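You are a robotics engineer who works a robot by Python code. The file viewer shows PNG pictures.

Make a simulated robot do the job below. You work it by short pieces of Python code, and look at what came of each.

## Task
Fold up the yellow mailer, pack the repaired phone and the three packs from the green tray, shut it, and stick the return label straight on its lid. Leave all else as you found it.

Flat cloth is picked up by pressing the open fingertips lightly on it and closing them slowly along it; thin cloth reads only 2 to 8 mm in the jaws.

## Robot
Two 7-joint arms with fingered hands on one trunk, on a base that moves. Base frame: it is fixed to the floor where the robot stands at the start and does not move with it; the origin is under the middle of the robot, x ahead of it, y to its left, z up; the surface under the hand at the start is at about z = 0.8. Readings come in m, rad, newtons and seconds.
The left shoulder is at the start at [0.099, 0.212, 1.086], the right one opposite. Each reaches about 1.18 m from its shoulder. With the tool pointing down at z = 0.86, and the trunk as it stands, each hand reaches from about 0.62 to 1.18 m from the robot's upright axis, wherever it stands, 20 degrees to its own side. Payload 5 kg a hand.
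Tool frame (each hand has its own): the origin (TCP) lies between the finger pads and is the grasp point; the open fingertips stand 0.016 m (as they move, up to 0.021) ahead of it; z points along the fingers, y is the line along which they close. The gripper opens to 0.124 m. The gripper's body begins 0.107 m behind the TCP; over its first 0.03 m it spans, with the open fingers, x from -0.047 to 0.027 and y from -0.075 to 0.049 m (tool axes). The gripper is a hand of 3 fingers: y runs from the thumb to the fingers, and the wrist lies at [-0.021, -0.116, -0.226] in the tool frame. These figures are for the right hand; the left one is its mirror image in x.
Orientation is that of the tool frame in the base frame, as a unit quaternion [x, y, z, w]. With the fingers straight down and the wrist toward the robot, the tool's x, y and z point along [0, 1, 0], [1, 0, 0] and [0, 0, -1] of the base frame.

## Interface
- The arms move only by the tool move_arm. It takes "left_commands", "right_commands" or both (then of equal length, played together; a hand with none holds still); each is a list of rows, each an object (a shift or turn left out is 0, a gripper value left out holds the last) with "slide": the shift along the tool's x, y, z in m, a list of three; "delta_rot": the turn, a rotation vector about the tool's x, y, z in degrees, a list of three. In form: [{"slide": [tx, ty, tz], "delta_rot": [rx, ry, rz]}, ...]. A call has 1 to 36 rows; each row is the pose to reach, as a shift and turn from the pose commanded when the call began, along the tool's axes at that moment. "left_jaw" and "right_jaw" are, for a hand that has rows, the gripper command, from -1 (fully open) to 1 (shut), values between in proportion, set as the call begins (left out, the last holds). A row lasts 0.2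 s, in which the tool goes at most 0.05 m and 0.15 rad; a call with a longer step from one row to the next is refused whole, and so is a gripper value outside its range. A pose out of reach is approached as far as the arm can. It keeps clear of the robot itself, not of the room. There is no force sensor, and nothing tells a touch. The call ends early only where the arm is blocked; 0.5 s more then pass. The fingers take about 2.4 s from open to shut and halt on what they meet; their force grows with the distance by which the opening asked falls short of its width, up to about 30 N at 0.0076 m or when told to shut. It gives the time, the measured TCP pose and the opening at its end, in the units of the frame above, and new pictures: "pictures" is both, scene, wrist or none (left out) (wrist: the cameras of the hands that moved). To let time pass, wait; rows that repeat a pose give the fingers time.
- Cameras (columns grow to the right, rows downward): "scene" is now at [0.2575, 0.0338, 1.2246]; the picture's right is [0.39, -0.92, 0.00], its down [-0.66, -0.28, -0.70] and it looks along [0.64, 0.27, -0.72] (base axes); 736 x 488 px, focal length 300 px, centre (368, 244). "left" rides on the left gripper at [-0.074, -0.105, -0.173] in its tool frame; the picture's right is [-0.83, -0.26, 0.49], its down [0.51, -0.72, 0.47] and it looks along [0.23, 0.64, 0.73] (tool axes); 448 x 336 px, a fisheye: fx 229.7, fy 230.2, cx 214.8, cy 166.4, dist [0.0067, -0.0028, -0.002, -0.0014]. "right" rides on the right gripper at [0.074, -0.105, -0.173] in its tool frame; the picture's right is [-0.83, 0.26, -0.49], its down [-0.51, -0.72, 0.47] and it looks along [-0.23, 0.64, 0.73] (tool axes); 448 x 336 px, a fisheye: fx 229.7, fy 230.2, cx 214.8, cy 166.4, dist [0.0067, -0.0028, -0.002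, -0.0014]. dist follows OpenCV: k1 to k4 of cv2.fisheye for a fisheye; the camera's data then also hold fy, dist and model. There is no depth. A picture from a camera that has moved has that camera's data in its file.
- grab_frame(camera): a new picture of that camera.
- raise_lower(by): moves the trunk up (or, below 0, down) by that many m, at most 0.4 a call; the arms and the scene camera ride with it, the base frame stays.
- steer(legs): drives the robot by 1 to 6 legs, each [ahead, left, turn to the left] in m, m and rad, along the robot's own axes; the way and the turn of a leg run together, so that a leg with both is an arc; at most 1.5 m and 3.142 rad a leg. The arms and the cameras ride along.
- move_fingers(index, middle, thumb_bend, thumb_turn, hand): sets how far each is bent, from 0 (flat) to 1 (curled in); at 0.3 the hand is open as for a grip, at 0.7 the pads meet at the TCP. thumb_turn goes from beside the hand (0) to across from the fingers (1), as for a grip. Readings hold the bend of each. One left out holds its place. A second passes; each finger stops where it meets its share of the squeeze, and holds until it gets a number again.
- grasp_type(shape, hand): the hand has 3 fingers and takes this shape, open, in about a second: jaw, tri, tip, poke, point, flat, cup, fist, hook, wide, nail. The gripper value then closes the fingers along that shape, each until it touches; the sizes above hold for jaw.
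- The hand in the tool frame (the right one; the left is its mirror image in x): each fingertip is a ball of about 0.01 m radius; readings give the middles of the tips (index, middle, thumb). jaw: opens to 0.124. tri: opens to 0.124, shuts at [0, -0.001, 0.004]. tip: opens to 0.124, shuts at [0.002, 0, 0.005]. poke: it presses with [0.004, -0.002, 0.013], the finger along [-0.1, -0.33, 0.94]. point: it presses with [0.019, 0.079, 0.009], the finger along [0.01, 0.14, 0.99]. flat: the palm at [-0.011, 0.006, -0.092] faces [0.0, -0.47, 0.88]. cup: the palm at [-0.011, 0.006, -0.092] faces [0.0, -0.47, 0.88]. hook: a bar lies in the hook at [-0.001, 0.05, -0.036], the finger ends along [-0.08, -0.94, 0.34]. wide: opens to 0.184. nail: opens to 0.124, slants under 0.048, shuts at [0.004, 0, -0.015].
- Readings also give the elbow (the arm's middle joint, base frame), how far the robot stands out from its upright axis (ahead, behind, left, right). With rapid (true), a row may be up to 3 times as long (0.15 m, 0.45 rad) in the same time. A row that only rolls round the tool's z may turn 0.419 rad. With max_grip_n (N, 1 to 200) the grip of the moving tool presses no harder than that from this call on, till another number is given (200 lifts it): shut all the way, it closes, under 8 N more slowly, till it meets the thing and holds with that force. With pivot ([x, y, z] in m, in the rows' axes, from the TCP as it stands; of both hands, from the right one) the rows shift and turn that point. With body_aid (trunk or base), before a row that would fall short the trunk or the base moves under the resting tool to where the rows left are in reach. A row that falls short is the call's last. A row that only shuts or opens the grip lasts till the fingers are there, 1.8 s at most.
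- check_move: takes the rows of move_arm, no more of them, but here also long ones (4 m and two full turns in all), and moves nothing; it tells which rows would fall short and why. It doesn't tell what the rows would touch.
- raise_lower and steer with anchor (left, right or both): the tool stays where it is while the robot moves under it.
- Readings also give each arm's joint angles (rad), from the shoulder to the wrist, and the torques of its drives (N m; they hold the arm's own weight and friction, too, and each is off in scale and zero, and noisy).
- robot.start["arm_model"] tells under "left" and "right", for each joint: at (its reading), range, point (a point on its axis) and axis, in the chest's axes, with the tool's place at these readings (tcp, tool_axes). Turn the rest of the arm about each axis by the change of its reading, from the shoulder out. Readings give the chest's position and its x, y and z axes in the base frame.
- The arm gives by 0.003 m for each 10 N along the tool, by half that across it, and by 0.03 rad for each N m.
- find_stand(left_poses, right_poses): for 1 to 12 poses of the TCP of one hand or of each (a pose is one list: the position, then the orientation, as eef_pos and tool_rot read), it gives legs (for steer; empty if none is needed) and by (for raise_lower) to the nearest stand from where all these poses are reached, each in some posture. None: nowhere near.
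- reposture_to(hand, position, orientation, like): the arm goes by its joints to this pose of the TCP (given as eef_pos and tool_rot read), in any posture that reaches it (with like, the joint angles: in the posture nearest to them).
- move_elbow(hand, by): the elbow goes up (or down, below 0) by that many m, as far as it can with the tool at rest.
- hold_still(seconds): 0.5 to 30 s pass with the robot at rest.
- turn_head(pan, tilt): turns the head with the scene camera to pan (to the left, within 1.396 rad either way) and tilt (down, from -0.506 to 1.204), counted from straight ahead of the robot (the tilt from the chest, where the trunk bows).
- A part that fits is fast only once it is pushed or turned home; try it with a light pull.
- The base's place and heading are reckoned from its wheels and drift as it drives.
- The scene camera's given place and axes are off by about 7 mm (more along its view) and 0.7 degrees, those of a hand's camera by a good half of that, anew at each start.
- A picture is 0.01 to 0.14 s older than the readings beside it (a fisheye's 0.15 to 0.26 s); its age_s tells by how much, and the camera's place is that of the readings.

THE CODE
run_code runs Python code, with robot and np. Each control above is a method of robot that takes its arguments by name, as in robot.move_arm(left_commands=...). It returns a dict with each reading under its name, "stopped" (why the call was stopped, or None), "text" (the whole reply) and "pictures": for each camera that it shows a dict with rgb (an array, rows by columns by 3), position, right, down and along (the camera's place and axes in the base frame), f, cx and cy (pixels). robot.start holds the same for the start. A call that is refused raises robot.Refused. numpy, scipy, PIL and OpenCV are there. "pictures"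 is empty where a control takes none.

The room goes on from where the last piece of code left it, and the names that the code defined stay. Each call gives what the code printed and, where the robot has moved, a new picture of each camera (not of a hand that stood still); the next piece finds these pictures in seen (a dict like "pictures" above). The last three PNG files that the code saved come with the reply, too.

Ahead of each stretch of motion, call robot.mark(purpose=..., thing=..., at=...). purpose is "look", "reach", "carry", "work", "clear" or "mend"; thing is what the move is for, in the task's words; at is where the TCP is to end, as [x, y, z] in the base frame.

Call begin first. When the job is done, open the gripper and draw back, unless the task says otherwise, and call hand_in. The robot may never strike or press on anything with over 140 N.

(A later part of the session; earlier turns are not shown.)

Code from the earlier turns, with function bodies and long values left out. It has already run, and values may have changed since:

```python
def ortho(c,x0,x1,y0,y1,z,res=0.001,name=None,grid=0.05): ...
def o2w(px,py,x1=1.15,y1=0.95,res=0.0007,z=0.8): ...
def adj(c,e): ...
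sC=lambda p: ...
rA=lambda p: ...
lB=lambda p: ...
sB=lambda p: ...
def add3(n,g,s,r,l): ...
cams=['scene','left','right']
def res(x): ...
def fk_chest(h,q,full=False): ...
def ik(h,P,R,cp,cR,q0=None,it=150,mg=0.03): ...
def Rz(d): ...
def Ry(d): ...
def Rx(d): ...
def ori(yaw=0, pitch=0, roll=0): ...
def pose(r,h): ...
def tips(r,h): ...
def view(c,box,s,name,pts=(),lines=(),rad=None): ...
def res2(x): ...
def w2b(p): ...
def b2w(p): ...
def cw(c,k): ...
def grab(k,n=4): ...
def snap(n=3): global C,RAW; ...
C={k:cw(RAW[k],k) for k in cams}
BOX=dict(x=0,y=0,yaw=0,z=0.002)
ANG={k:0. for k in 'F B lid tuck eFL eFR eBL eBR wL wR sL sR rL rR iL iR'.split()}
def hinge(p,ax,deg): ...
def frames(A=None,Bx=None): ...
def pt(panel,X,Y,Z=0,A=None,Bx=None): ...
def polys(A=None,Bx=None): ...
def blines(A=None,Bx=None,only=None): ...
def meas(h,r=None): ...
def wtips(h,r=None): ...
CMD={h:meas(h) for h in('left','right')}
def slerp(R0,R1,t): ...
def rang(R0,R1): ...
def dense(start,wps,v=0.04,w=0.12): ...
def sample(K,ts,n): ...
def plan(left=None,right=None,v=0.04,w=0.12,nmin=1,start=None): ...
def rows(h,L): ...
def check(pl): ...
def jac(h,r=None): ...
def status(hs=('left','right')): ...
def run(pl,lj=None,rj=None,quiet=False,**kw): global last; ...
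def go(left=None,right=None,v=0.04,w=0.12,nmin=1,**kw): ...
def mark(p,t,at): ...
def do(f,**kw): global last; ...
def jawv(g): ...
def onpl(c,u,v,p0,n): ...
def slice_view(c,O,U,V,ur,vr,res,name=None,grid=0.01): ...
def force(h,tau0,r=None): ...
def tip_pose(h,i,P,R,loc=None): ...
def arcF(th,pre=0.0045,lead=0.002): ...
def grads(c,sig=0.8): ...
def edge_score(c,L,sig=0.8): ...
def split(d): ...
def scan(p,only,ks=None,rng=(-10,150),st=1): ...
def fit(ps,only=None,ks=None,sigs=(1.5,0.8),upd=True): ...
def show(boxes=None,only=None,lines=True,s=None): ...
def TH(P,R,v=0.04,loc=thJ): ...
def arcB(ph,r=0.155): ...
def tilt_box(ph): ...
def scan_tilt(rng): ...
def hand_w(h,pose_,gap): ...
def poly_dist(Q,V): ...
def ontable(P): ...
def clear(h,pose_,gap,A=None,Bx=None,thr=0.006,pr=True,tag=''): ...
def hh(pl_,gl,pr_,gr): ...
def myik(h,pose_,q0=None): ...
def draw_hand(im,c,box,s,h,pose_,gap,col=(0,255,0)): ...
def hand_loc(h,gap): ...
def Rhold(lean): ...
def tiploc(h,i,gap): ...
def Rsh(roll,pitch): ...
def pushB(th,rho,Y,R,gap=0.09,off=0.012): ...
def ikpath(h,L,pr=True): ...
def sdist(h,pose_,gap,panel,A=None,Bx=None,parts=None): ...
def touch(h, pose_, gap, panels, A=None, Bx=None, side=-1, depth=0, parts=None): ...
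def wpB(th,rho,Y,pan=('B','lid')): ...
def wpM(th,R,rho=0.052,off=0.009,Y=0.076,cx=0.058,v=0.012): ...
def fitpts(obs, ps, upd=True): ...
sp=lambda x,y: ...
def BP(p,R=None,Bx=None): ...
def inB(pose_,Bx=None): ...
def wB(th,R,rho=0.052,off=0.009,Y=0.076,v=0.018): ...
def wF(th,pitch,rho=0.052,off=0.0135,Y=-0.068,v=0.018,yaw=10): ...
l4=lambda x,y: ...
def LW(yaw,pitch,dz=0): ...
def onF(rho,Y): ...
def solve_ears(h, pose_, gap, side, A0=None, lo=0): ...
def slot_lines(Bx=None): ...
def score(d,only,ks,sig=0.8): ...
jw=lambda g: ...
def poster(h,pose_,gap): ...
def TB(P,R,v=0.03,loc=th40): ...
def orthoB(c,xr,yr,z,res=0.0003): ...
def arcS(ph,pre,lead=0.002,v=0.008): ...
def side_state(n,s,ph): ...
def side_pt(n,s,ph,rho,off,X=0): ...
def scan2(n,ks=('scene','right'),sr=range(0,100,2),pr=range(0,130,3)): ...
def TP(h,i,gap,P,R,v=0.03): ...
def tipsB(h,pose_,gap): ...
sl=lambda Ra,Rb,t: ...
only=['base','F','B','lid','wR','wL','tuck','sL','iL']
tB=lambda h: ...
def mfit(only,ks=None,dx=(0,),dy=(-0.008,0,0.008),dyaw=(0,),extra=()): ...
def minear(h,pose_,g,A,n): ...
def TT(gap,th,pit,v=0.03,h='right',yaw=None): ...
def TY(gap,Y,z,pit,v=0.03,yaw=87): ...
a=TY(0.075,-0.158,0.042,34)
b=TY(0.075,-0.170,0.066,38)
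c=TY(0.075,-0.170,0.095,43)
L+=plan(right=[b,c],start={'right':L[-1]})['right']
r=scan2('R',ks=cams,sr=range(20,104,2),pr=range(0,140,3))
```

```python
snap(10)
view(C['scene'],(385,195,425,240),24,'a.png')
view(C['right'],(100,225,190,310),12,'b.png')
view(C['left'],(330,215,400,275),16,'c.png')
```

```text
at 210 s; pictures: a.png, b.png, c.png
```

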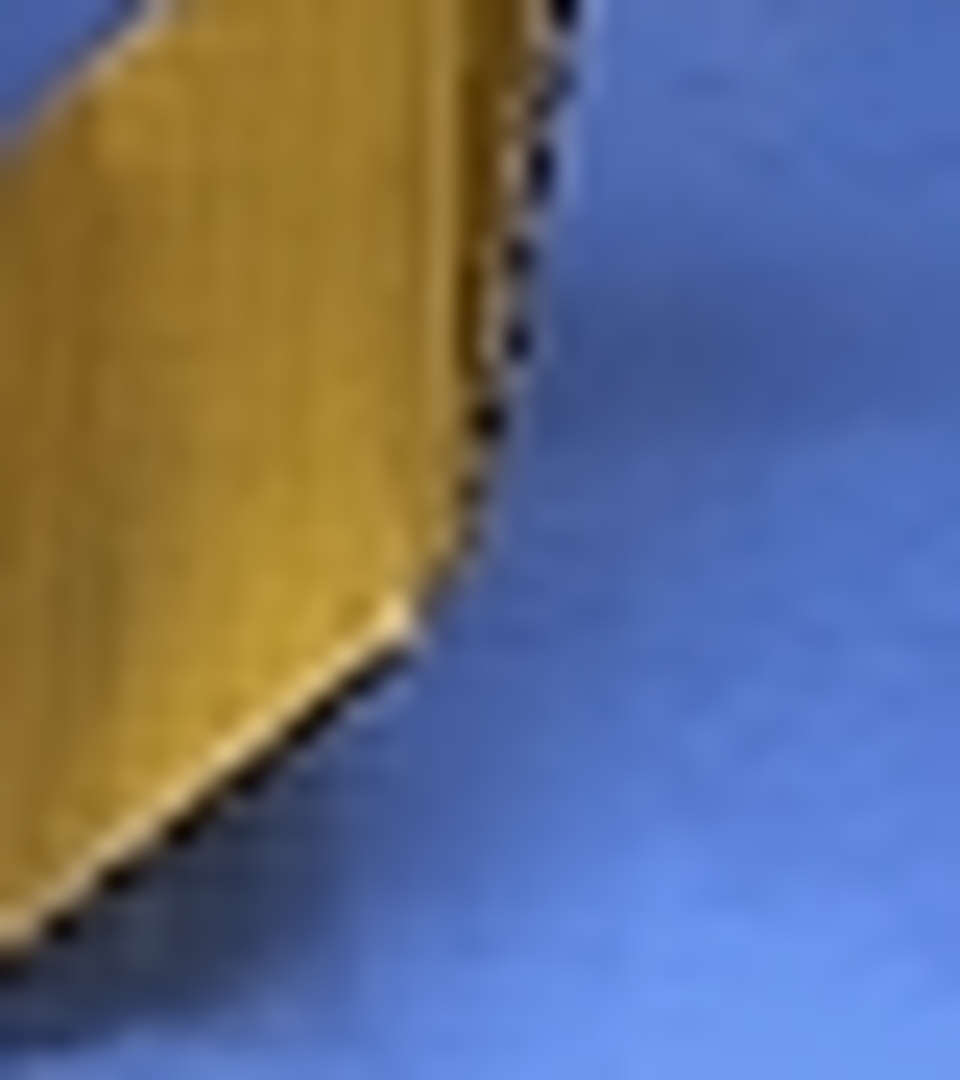

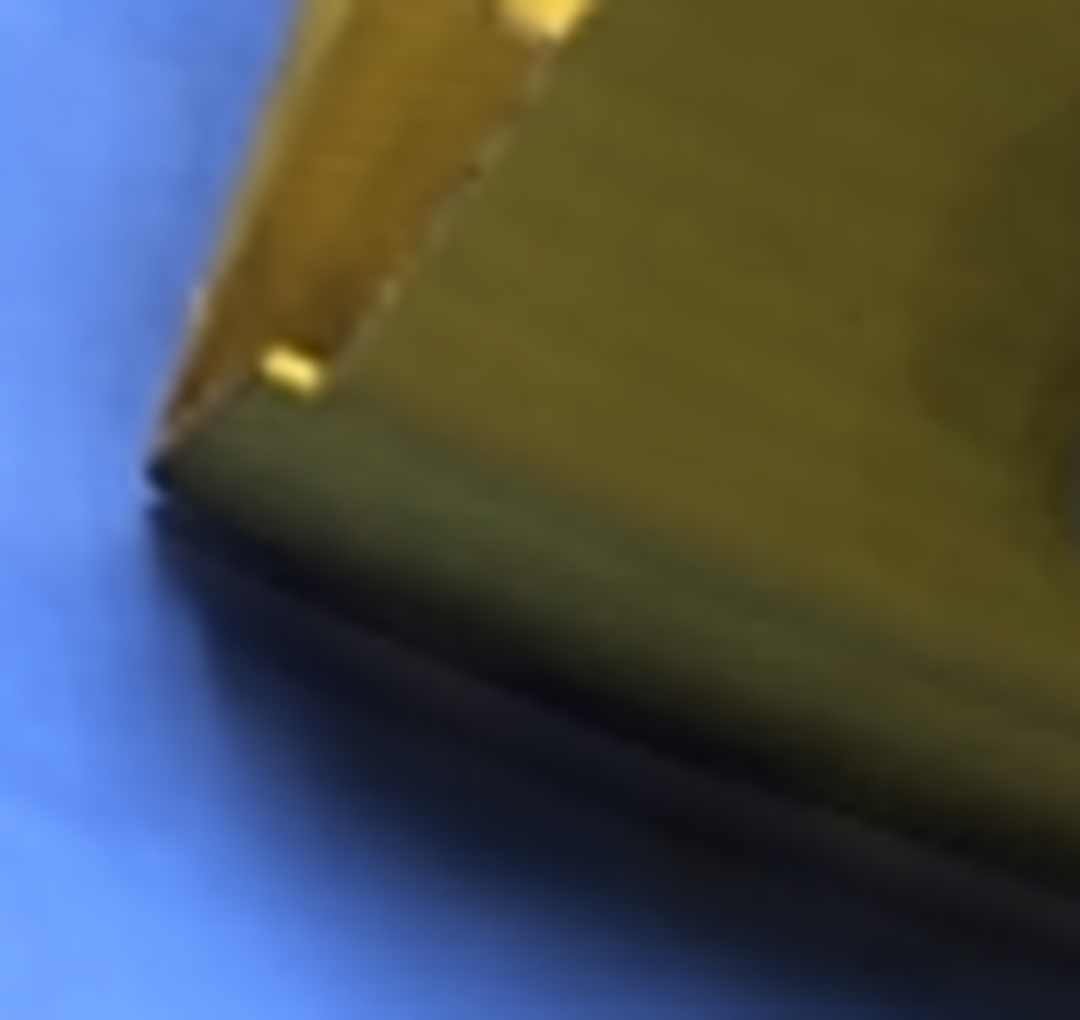

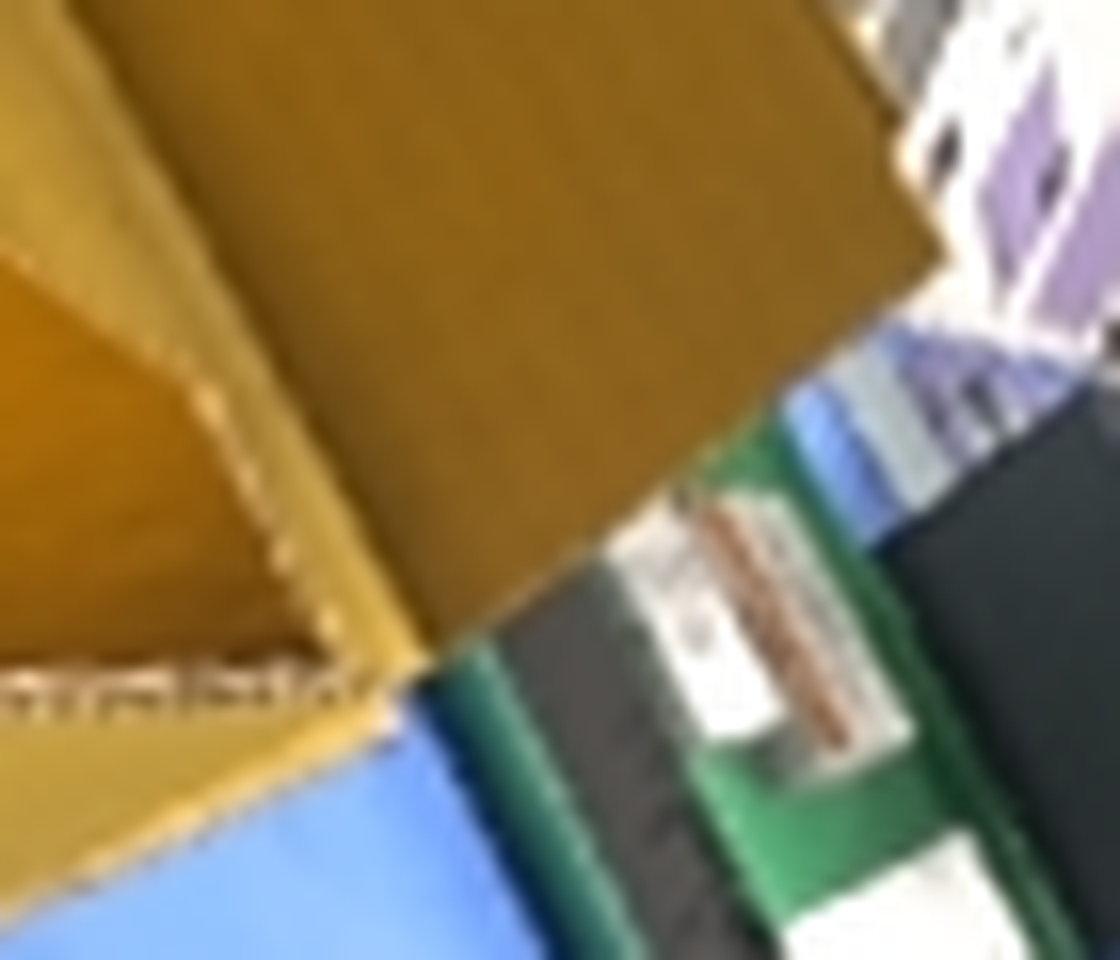

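```python
BOX.update(x=0.0446,y=0.030,yaw=-10.3)
TS=lambda g,s,ph,rho,pit,v=0.03:TP('right',2,g,side_pt('R',s,ph,rho,0.0145),ori(87,pit),v)
wa=[TS(0.045,58,46,0.040,45,0.012),TS(0.045,72,48,0.042,45,0.02),TS(0.045,86,54,0.042,45),TS(0.045,90,72,0.038,42)]
for p,st in zip(wa,[(58,46),(72,48),(86,54),(90,72)]): print(clear('right',p[:2],0.045,side_state('R',*st),thr=0.008,pr=False))
w1=TP('right',3,0.003,[0,-0.068,0.0965],ori(87,3))
w2=TP('right',3,0.048,[0,-0.066,0.0965],ori(87,3))
mark('work','yellow mailer: right inner wall',w2[0])
go(right=wa,rj=jw(0.045),quiet=True)
snap(2); r=scan2('R',ks=cams,sr=range(70,104,2),pr=range(40,130,3)); print(r)
wb=[TS(0.003,90,84,0.028,26,0.008),w1]
go(right=wb,rj=jw(0.003))
snap(); r=scan2('R',ks=cams,sr=range(70,104,2),pr=range(40,130,3)); print(r); ANG.update(side_state('R',r[1],r[2])); show(); print(tB('right'))
```

```text
['th3-iR(out) -0']
['th3-iR(out) -1']
['th3-iR(out) -1']
['th3-iR(out) -1']
(np.float64(150.4), 90, 73)
right tcp [ 0.0268 -0.0491  0.1005] err mm [ 1.  -1.4 -0.4] rot err deg [ 0.1 -0.2  0.1] gap 0.0 bend [0.7, 0.71, 0.7, 1.0]
   tips [[0.0208, -0.0406, 0.0952], [0.043, -0.0464, 0.0954], [0.0239, -0.0597, 0.096]] q [ 2.66  0.65 -2.16  1.68 -0.74  0.66  2.38] tau [42.85, -3.94, 17.37, -5.74, 0.93, -0.95, -0.16] elbow [-0.28 -0.48  0.44]
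(np.float64(158.7), 90, 127)
[[-0.0108 -0.0737  0.0952]
 [ 0.012  -0.0755  0.0954]
 [-0.0043 -0.0919  0.096 ]]
at 214 s; pictures: scene, right, a.png, b.png, c.png
```

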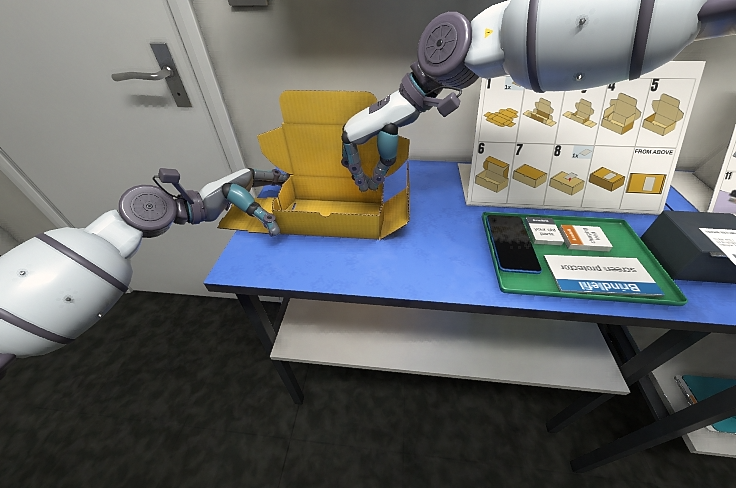

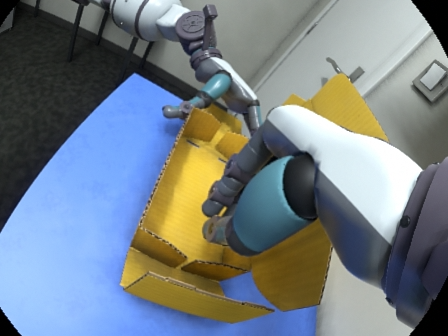

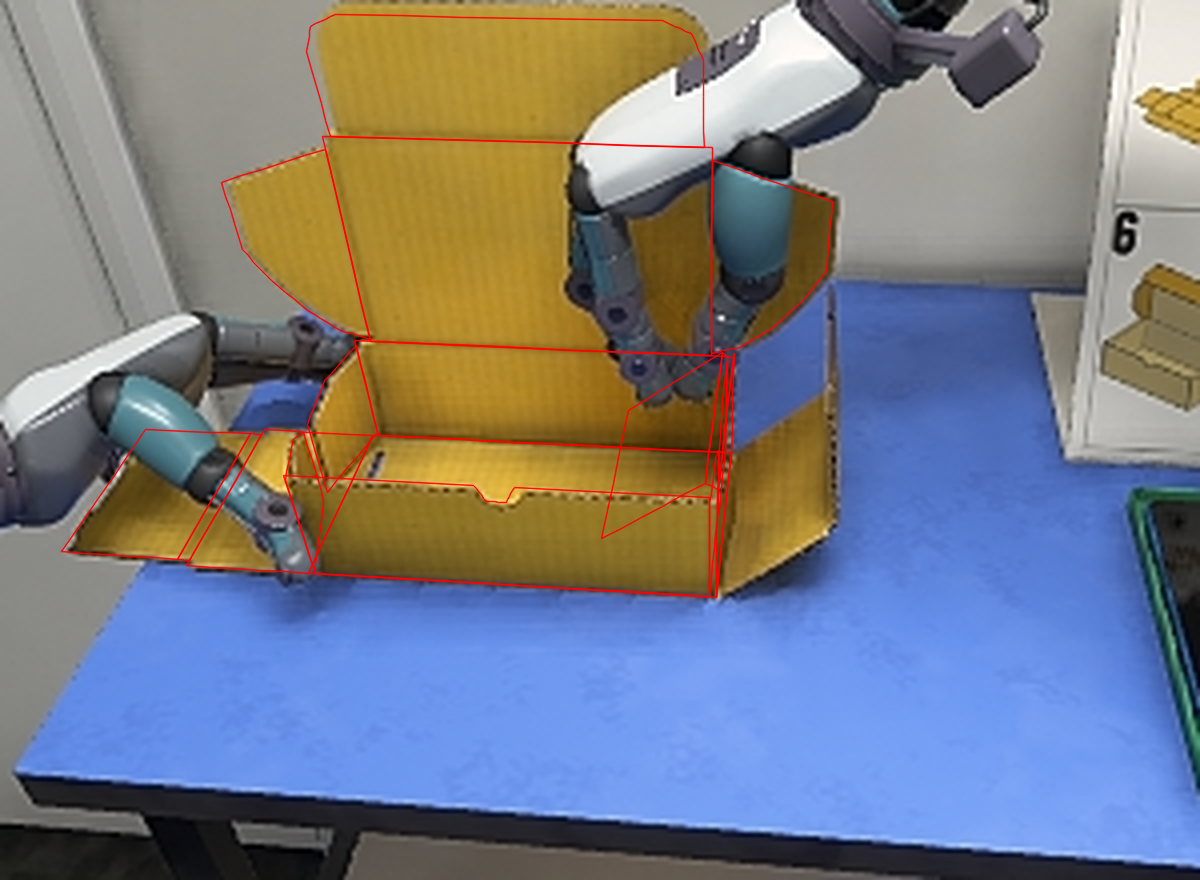

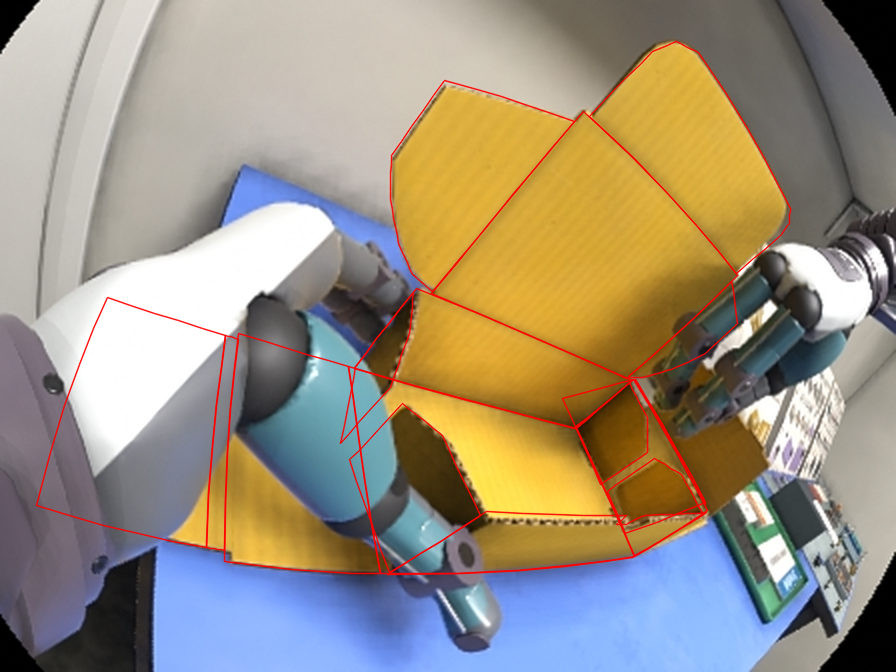

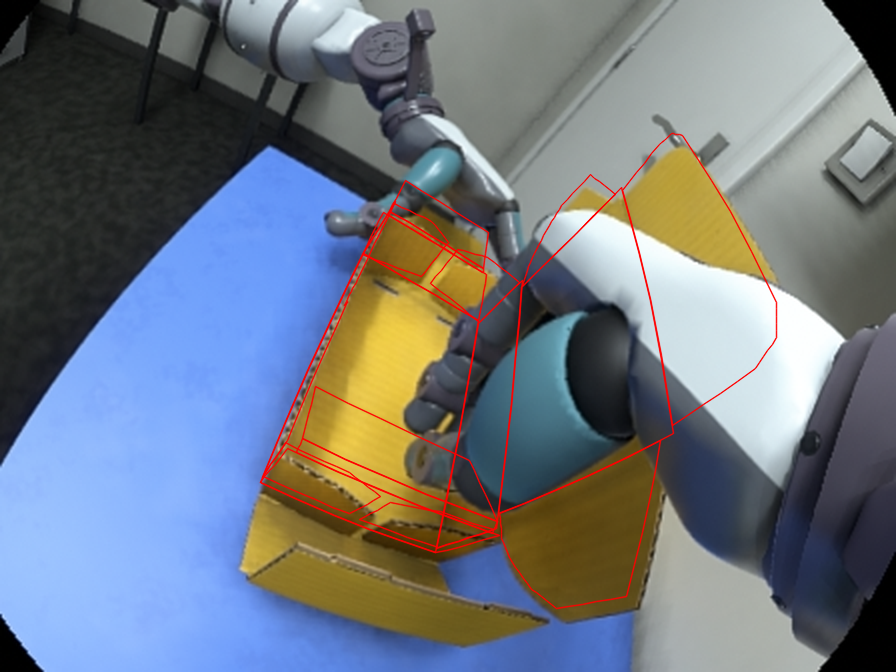

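```python
print(mfit(only,dy=(-0.004,0.003),dyaw=(0,),extra=['F','B']))
r=scan2('R',ks=cams,sr=range(30,64,2),pr=range(30,90,3)); print(r); ANG.update(side_state('R',r[1],r[2]))
g=0.05
FP=lambda Y,z,pit,v=0.03,gap=0.05: TP('right',3,gap,[0,Y,z],ori(88,pit),v)
FS=lambda s,ph,rho,pit,v=0.02,gap=0.05: TP('right',3,gap,side_pt('R',s,ph,rho,0.0135),ori(88,pit),v)
Q=[FP(-0.075,0.155,5),FP(-0.13,0.16,15),FP(-0.182,0.148,38),FP(-0.184,0.10,45)]
pl=plan(right=Q); print(len(pl['right']))
for i,p in enumerate(pl['right']):
    o=clear('right',p,g,thr=0.01,pr=False)
    if o: print(i,o)
print(poster('right',Q[-1][:2],g))
ST=[(52,46,0.04,45),(70,48,0.04,47),(86,54,0.038,48),(90,68,0.039,44),(90,85,0.041,35),(90,100,0.043,27),(90,115,0.046,21),(90,130,0.049,16)]
for st in ST:
    p=FS(*st); print(st,tipsB('right',p,g)[[0,2],1:].tolist(),clear('right',p[:2],g,side_state('R',*st[:2]),thr=0.005,pr=False))
check(plan(right=Q+[FS(*st) for st in ST]))
```

```text
[(1115.0, {'x': 0.0441, 'y': 0.0279, 'yaw': -10.3714, 'F': 86.9087, 'B': 91.0636}), (1112.2, {'x': 0.0438, 'y': 0.0278, 'yaw': -10.175, 'F': 87.6129, 'B': 91.0715})]
(np.float64(203.8), 38, 57)
10
('wrist', 0.076)
(52, 46, 0.04, 45) [[-0.1593, 0.1044], [-0.2108, 0.0559]] ['ix3-iR(out) 1']
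(70, 48, 0.04, 47) [[-0.1238, 0.1151], [-0.1737, 0.0648]] ['ix3-iR(out) 1']
(86, 54, 0.038, 48) [[-0.0896, 0.1115], [-0.1386, 0.0604]] ['ix3-iR(out) 1']
(90, 68, 0.039, 44) [[-0.0731, 0.1034], [-0.1255, 0.0558]] ['th3-sR(out) 2', 'ix3-iR(out) 1']
(90, 85, 0.041, 35) [[-0.0637, 0.0927], [-0.1229, 0.0538]] ['th3-eFR(out) 3', 'th3-sR(out) -0', 'ix3-iR(out) 1']
(90, 100, 0.043, 27) [[-0.058, 0.0808], [-0.1221, 0.0506]] ['th3-eFR(out) 3', 'th3-sR(out) -1', 'md3-iR(out) 1']
(90, 115, 0.046, 21) [[-0.0548, 0.0671], [-0.1216, 0.0436]] ['th3-eFR(out) 2', 'th3-sR(out) -1', 'md3-iR(out) 1']
(90, 130, 0.049, 16) [[-0.0555, 0.0523], [-0.1242, 0.0348]] ['th3-sR(out) 2', 'md3-iR(out) 1']
every row is in reach
right fingertips at the last pose, as now bent (base frame): [[0.684, 0.49, 0.844], [0.707, 0.495, 0.844], [0.695, 0.476, 0.841]]
at 214 s; pictures: scene
```

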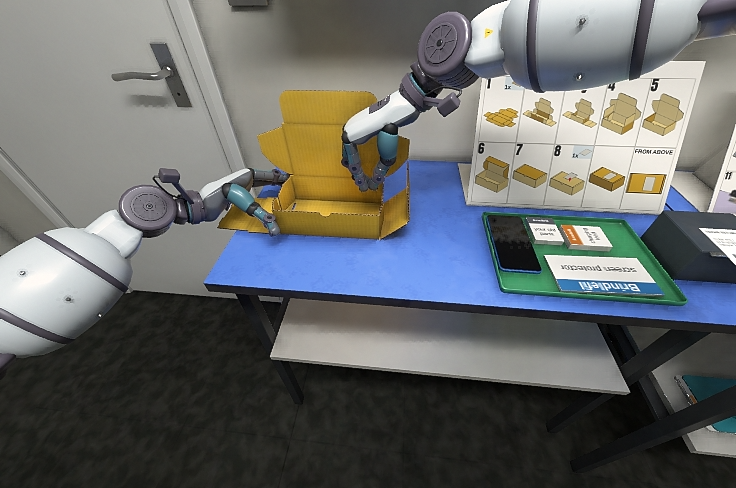

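```python
BOX.update(x=0.044,y=0.028,yaw=-10.3)
def FB(s,ph,rho,gap=0.05,pmax=50,v=0.018,n='R',h='right',yaw=88,pen=0.0):
    # fingers on the inner wall at rho, pitch chosen so that the thumb just backs the outer wall
    sg=1 if n=='L' else -1; A=side_state(n,s,ph); A['r'+n]=ph*0.35; A['i'+n]=ph*0.65
    Pf=pt('i'+n,0,sg*(0.183+rho),-0.013,A,dict(x=0,y=0,yaw=0))
    for pit in np.arange(-5,pmax+0.1,0.5):
        p=TP(h,3,gap,Pf,ori(-sg*yaw,pit),v); th=tipsB(h,p,gap)[2]
        d=(sg*th[1]-0.1085)*np.sin(np.radians(s))-(th[2]-0.003)*np.cos(np.radians(s))
        if d<=0.0135-pen and pit>0: break
    return p,pit,round(d,4)
ST=[(42,57,0.036),(54,68,0.036),(61,84,0.036),(66,95,0.037),(78,98,0.039),(90,102,0.042)]
Wp=[]
for st in ST:
    p,pit,d=FB(*st); Wp.append(p); print(st,pit,d,tipsB('right',p,0.05)[[0,2],1:].tolist(),clear('right',p[:2],0.05,side_state('R',*st[:2]),thr=0.005,pr=False))
Q=[FP(-0.075,0.155,5),FP(-0.13,0.16,15),FP(-0.186,0.146,40),FP(-0.19,0.095,50)]
print(poster('right',Q[-1][:2],0.05)); check(plan(right=Q+Wp))
mark('mend','yellow mailer: right side wall',Wp[-1][0])
go(right=Q+Wp[:4],rj=jw(0.05))
snap(); r=scan2('R',ks=cams,sr=range(30,104,2),pr=range(40,130,3)); print(r); ANG.update(side_state('R',r[1],r[2])); show(); print(tB('right'))
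```

```text
(42, 57, 0.036) 50.0 0.045 [[-0.1687, 0.0919], [-0.2159, 0.0391]] ['ix3-iR(out) 2']
(54, 68, 0.036) 50.0 0.0375 [[-0.1412, 0.1019], [-0.1883, 0.0491]] ['ix3-iR(out) 2']
(61, 84, 0.036) 50.0 0.0286 [[-0.1187, 0.1003], [-0.1659, 0.0475]] ['ix3-iR(out) 2']
(66, 95, 0.037) 50.0 0.0223 [[-0.1037, 0.0959], [-0.1508, 0.0431]] ['ix3-iR(out) 2']
(78, 98, 0.039) 48.5 0.0134 [[-0.0815, 0.0912], [-0.13, 0.0396]] ['th3-sR(out) -1', 'ix3-iR(out) 2']
(90, 102, 0.042) 31.0 0.0135 [[-0.0602, 0.0802], [-0.122, 0.0455]] ['th3-eFR(out) 3', 'th3-sR(out) -1', 'md3-iR(out) 2']
('wrist', 0.061)
every row is in reach
right fingertips at the last pose, as now bent (base frame): [[0.684, 0.489, 0.865], [0.707, 0.493, 0.865], [0.695, 0.476, 0.857]]
right tcp [ 0.0174 -0.0998  0.0715] err mm [ 1.6 -0.4 -0.6] rot err deg [ 0.1  0.  -0.2] gap 0.0495 bend [0.54, 0.54, 0.54, 1.0]
   tips [[0.0155, -0.0721, 0.0956], [0.0386, -0.0778, 0.0946], [0.0136, -0.1202, 0.0419]] q [ 1.92  1.   -1.53  1.69 -0.02  0.65  1.35] tau [36.42, 7.1, 19.13, 3.13, 1.37, 0.51, 0.02] elbow [-0.36 -0.6   0.21]
(np.float64(139.3), 68, 94)
[[-0.0101 -0.1036  0.0956]
 [ 0.0136 -0.105   0.0946]
 [-0.0034 -0.1513  0.0419]]
at 218 s; pictures: scene, right, left, a.png, b.png, c.png
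```

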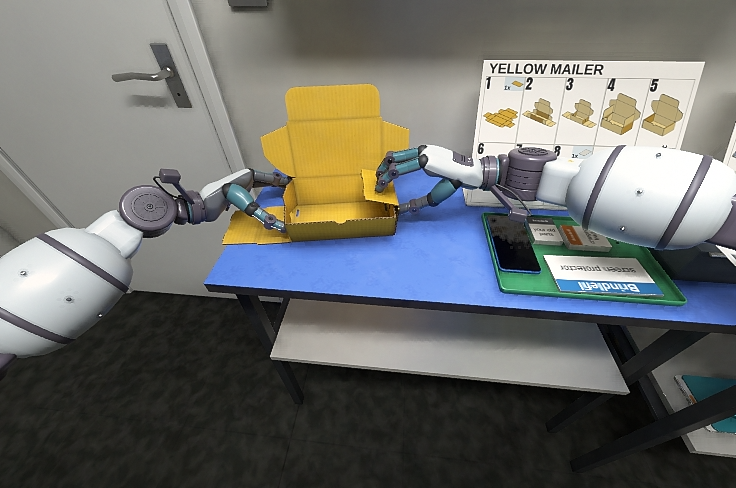

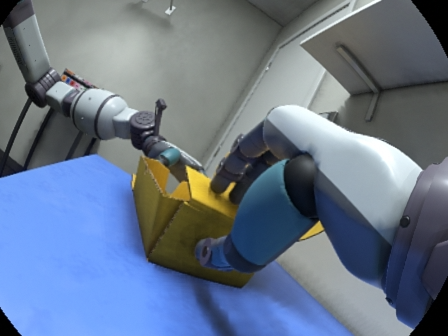

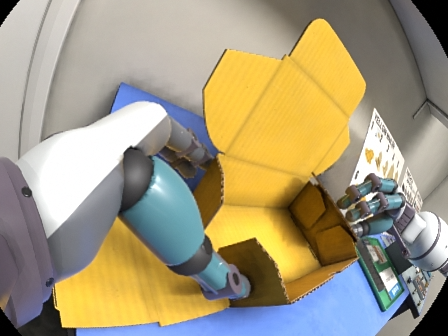

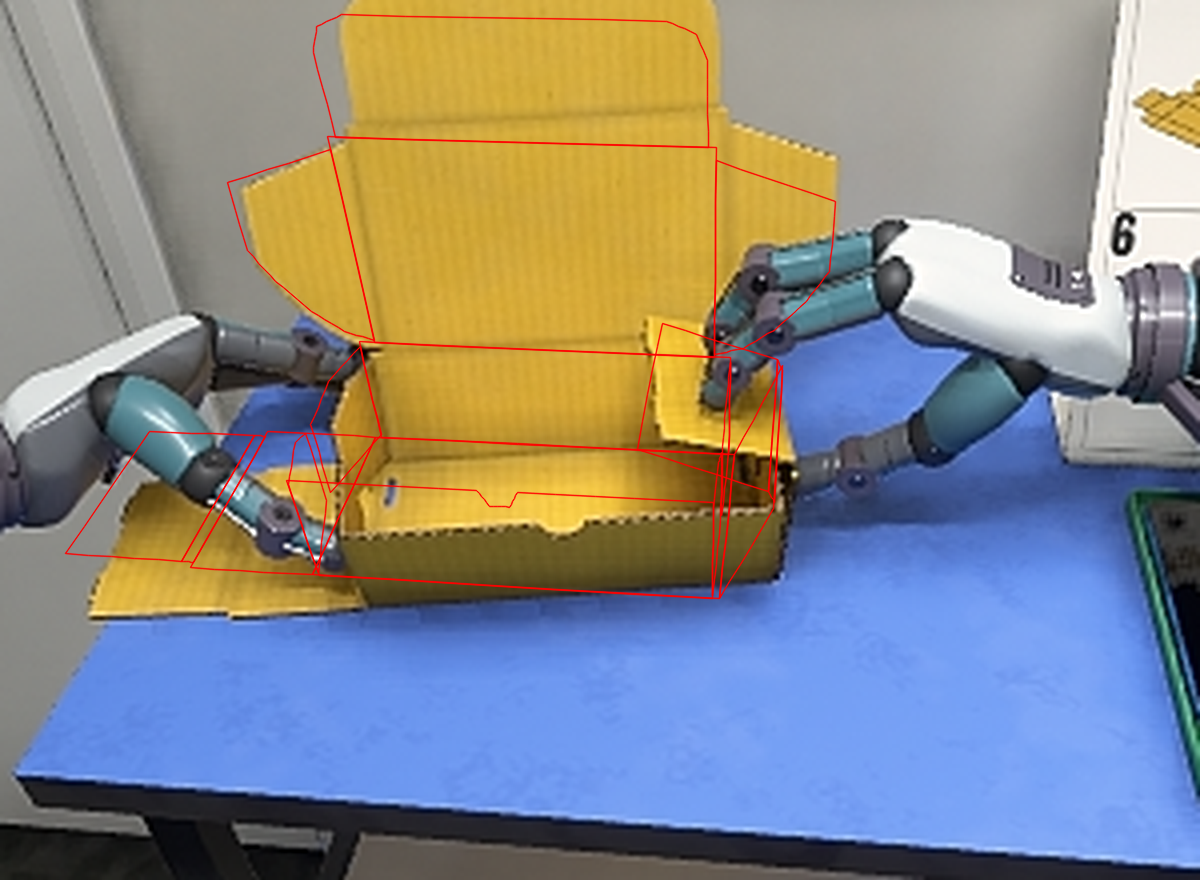

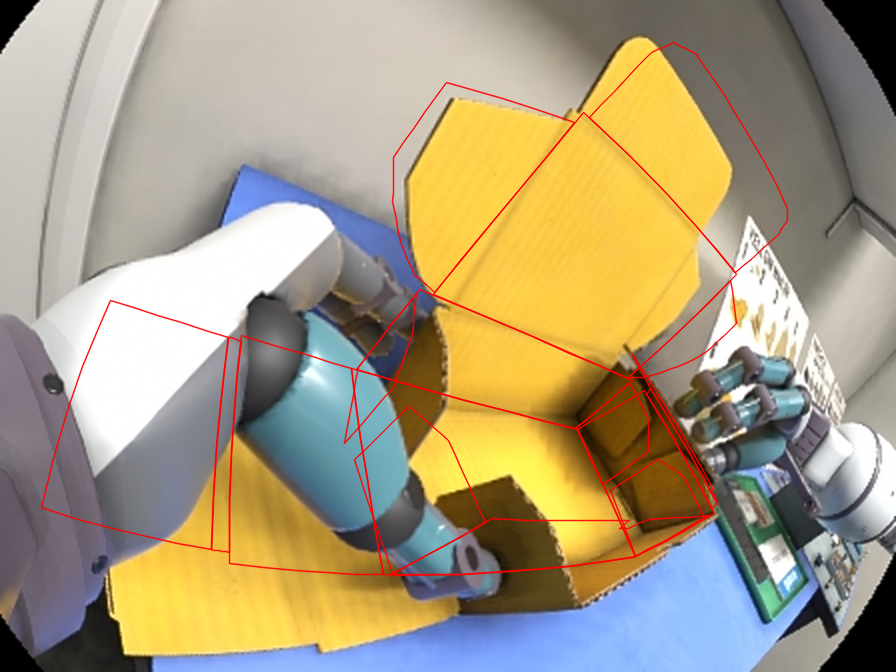

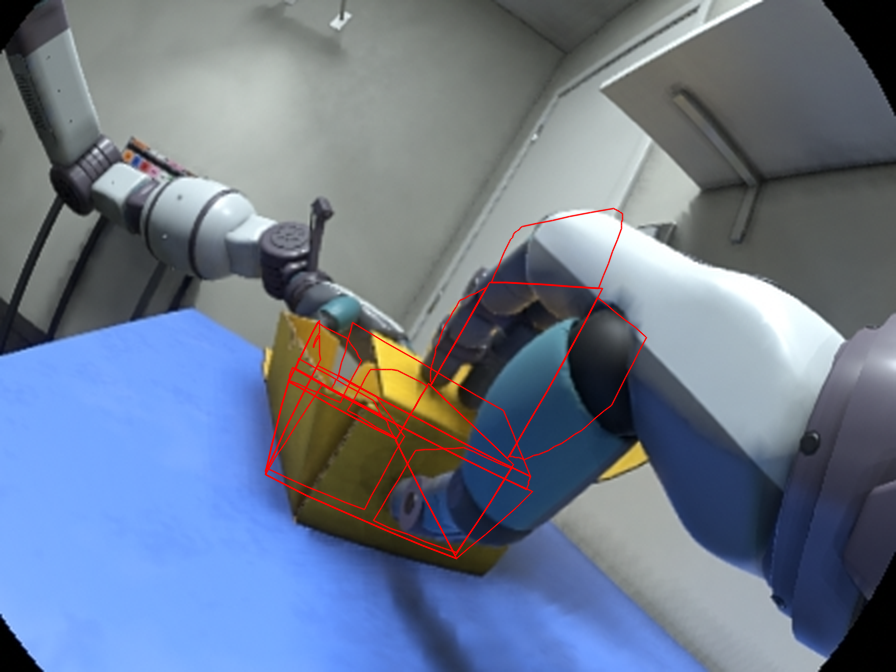

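```python
do('hold_still',seconds=0.5); snap(4)
BOX.update(x=0.04,y=0.005,yaw=1); ANG.update(F=75,B=76,eFL=80,eBL=78)
print(fit(['x','y','yaw'],only,sigs=(4,2.5,1.5)))
print(mfit(only,dy=(-0.006,0,0.006),dyaw=(0,),extra=['F','B']))
print(fit(['eFL','eBL'],['eFL','eBL'],sigs=(3,1.5,.8)))
r=scan2('R',ks=cams,sr=range(60,104,2),pr=range(40,130,3)); print(r); ANG.update(side_state('R',r[1],r[2])); show(); print(tB('right'),tB('left')); status()
print(inB(CMD['left'])[0],inB(CMD['right'])[0])
```

```text
{'x': 0.0357, 'y': 0.0088, 'yaw': -0.3179}
[(995.7, {'x': 0.0361, 'y': 0.0101, 'yaw': -0.0641, 'F': 76.1669, 'B': 77.5502}), (990.7, {'x': 0.0364, 'y': 0.0091, 'yaw': 0.0209, 'F': 75.8609, 'B': 77.503}), (989.5, {'x': 0.0361, 'y': 0.0104, 'yaw': -0.0425, 'F': 76.1516, 'B': 77.7107})]
{'eFL': 92.7707, 'eBL': 73.6413}
(np.float64(214.0), 80, 85)
[[-0.0201 -0.083   0.0968]
 [ 0.0026 -0.0894  0.0956]
 [-0.022  -0.1312  0.0431]] [[ 0.0952  0.0979  0.0458]
 [ 0.0978  0.1071  0.0233]
 [-0.0469  0.1162  0.0345]]
left tcp [0.0616 0.1213 0.0372] err mm [-0.1 -0.2 -0.8] rot err deg [-0.  -0.   0.2] gap 0.1175 bend [0.3, 0.3, 0.34, 0.97]
   tips [[0.1314, 0.1079, 0.0458], [0.1341, 0.1171, 0.0233], [-0.0107, 0.1263, 0.0345]] q [ 1.34  0.85 -0.74  1.7   1.77 -0.62  0.55] tau [26.42, 17.65, 20.1, 12.01, 0.75, 1.33, 0.17] elbow [-0.42  0.55  0.05]
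right tcp [ 0.0178 -0.1007  0.0727] err mm [ 2.  -1.2  0.6] rot err deg [ 0.1  0.  -0.2] gap 0.0495 bend [0.54, 0.54, 0.54, 1.0]
   tips [[0.0159, -0.0729, 0.0968], [0.0386, -0.0794, 0.0956], [0.014, -0.1211, 0.0431]] q [ 1.92  1.   -1.53  1.69 -0.02  0.65  1.35] tau [36.8, 7.02, 18.71, 2.8, 1.24, 0.43, 0.01] elbow [-0.36 -0.6   0.21]
[0.0255 0.1114 0.038 ] [-0.0201 -0.1096  0.0721]
at 218 s; pictures: scene, left, a.png, b.png, c.png
```

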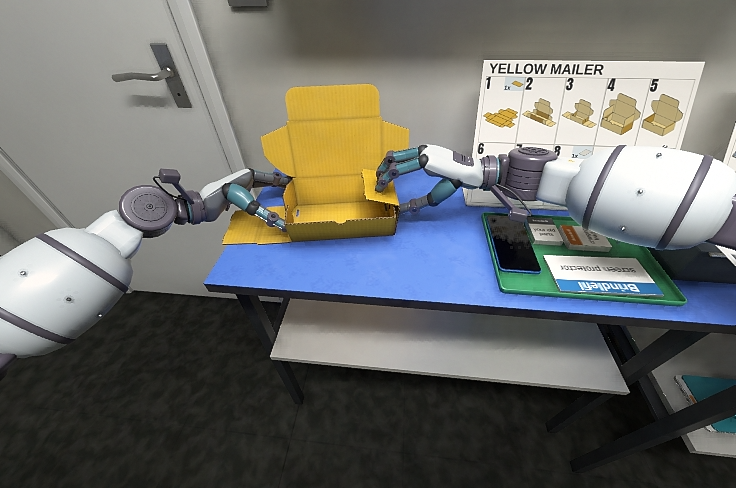

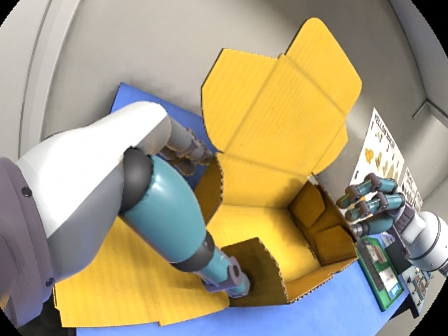

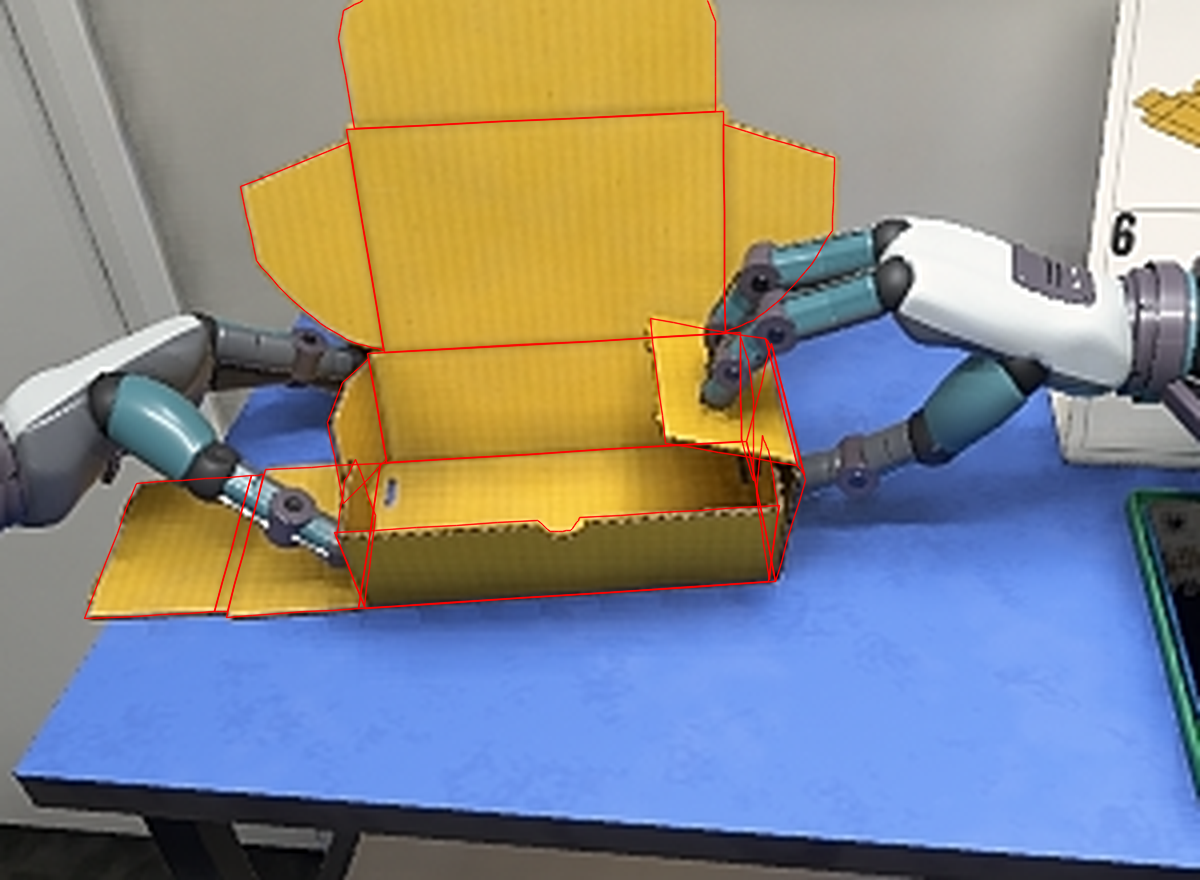

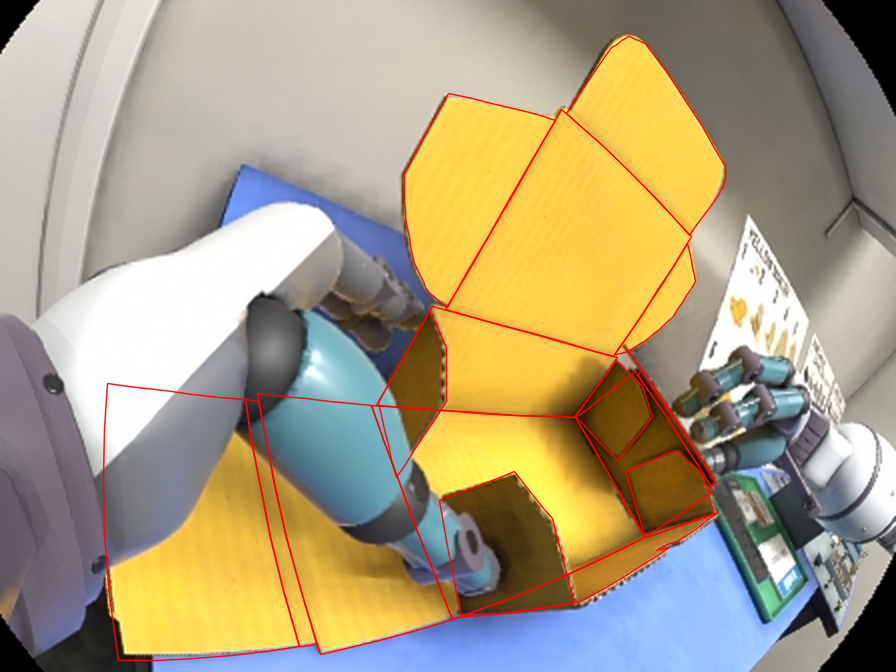

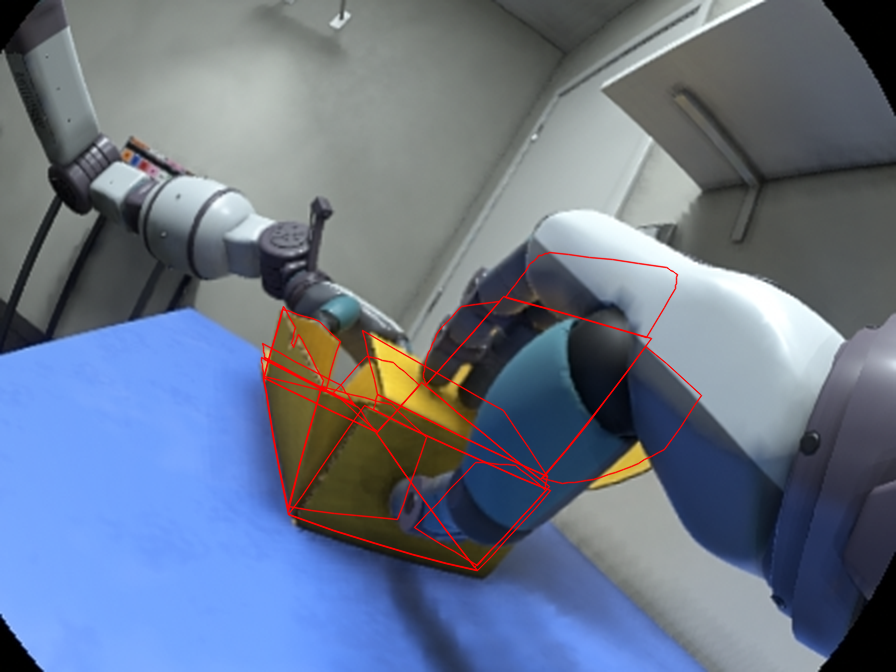

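```python
RS2=Rsh(-70,6)
p=BP([0.003,0.110,0.036],RS2)
pl=plan(left=[p],nmin=5); ikpath('left',pl['left'])
mark('mend','yellow mailer: front and back walls',p[0])
run(pl,lj=jw(0.175))
snap(3); print(mfit(only,dy=(0,0.008,0.016),dyaw=(0,-4),extra=['F','B'])); ANG.update(eFL=78,eBL=76)
r=scan2('R',ks=cams,sr=range(50,104,2),pr=range(40,130,3)); print(r); ANG.update(side_state('R',r[1],r[2])); show(); print(tB('right'),tB('left'))
```

```text
left end q [ 1.26  0.95 -0.78  1.88  1.39 -0.37  1.01] worst 0.0002 elbow [-0.46  0.58  0.06]
left tcp [0.0405 0.1186 0.0367] err mm [ 1.3 -1.5  0.7] rot err deg [-0.1  0.4 -0.2] gap 0.1761 bend [0.18, 0.19, 0.0, 1.0]
   tips [[0.1361, 0.1387, 0.0529], [0.1357, 0.146, 0.0291], [-0.0599, 0.124, 0.0389]] q [ 1.28  0.95 -0.79  1.87  1.39 -0.37  1.03] tau [24.12, 19.77, 19.26, 11.79, -0.02, 1.65, 0.06] elbow [-0.46  0.58  0.06]
[(1060.8, {'x': 0.0357, 'y': 0.0104, 'yaw': 0.9453, 'F': 73.5999, 'B': 76.8306}), (1059.7, {'x': 0.0355, 'y': 0.0102, 'yaw': 0.9967, 'F': 73.4822, 'B': 76.7958}), (1058.3, {'x': 0.0356, 'y': 0.0103, 'yaw': 1.0165, 'F': 73.5516, 'B': 76.8622})]
(np.float64(222.3), 78, 85)
[[-0.0212 -0.0832  0.0968]
 [ 0.0015 -0.0895  0.0962]
 [-0.024  -0.1313  0.0431]] [[ 0.1025  0.1266  0.0529]
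 [ 0.1022  0.134   0.0291]
 [-0.0937  0.1152  0.0389]]
at 220 s; pictures: scene, left, a.png, b.png, c.png
```

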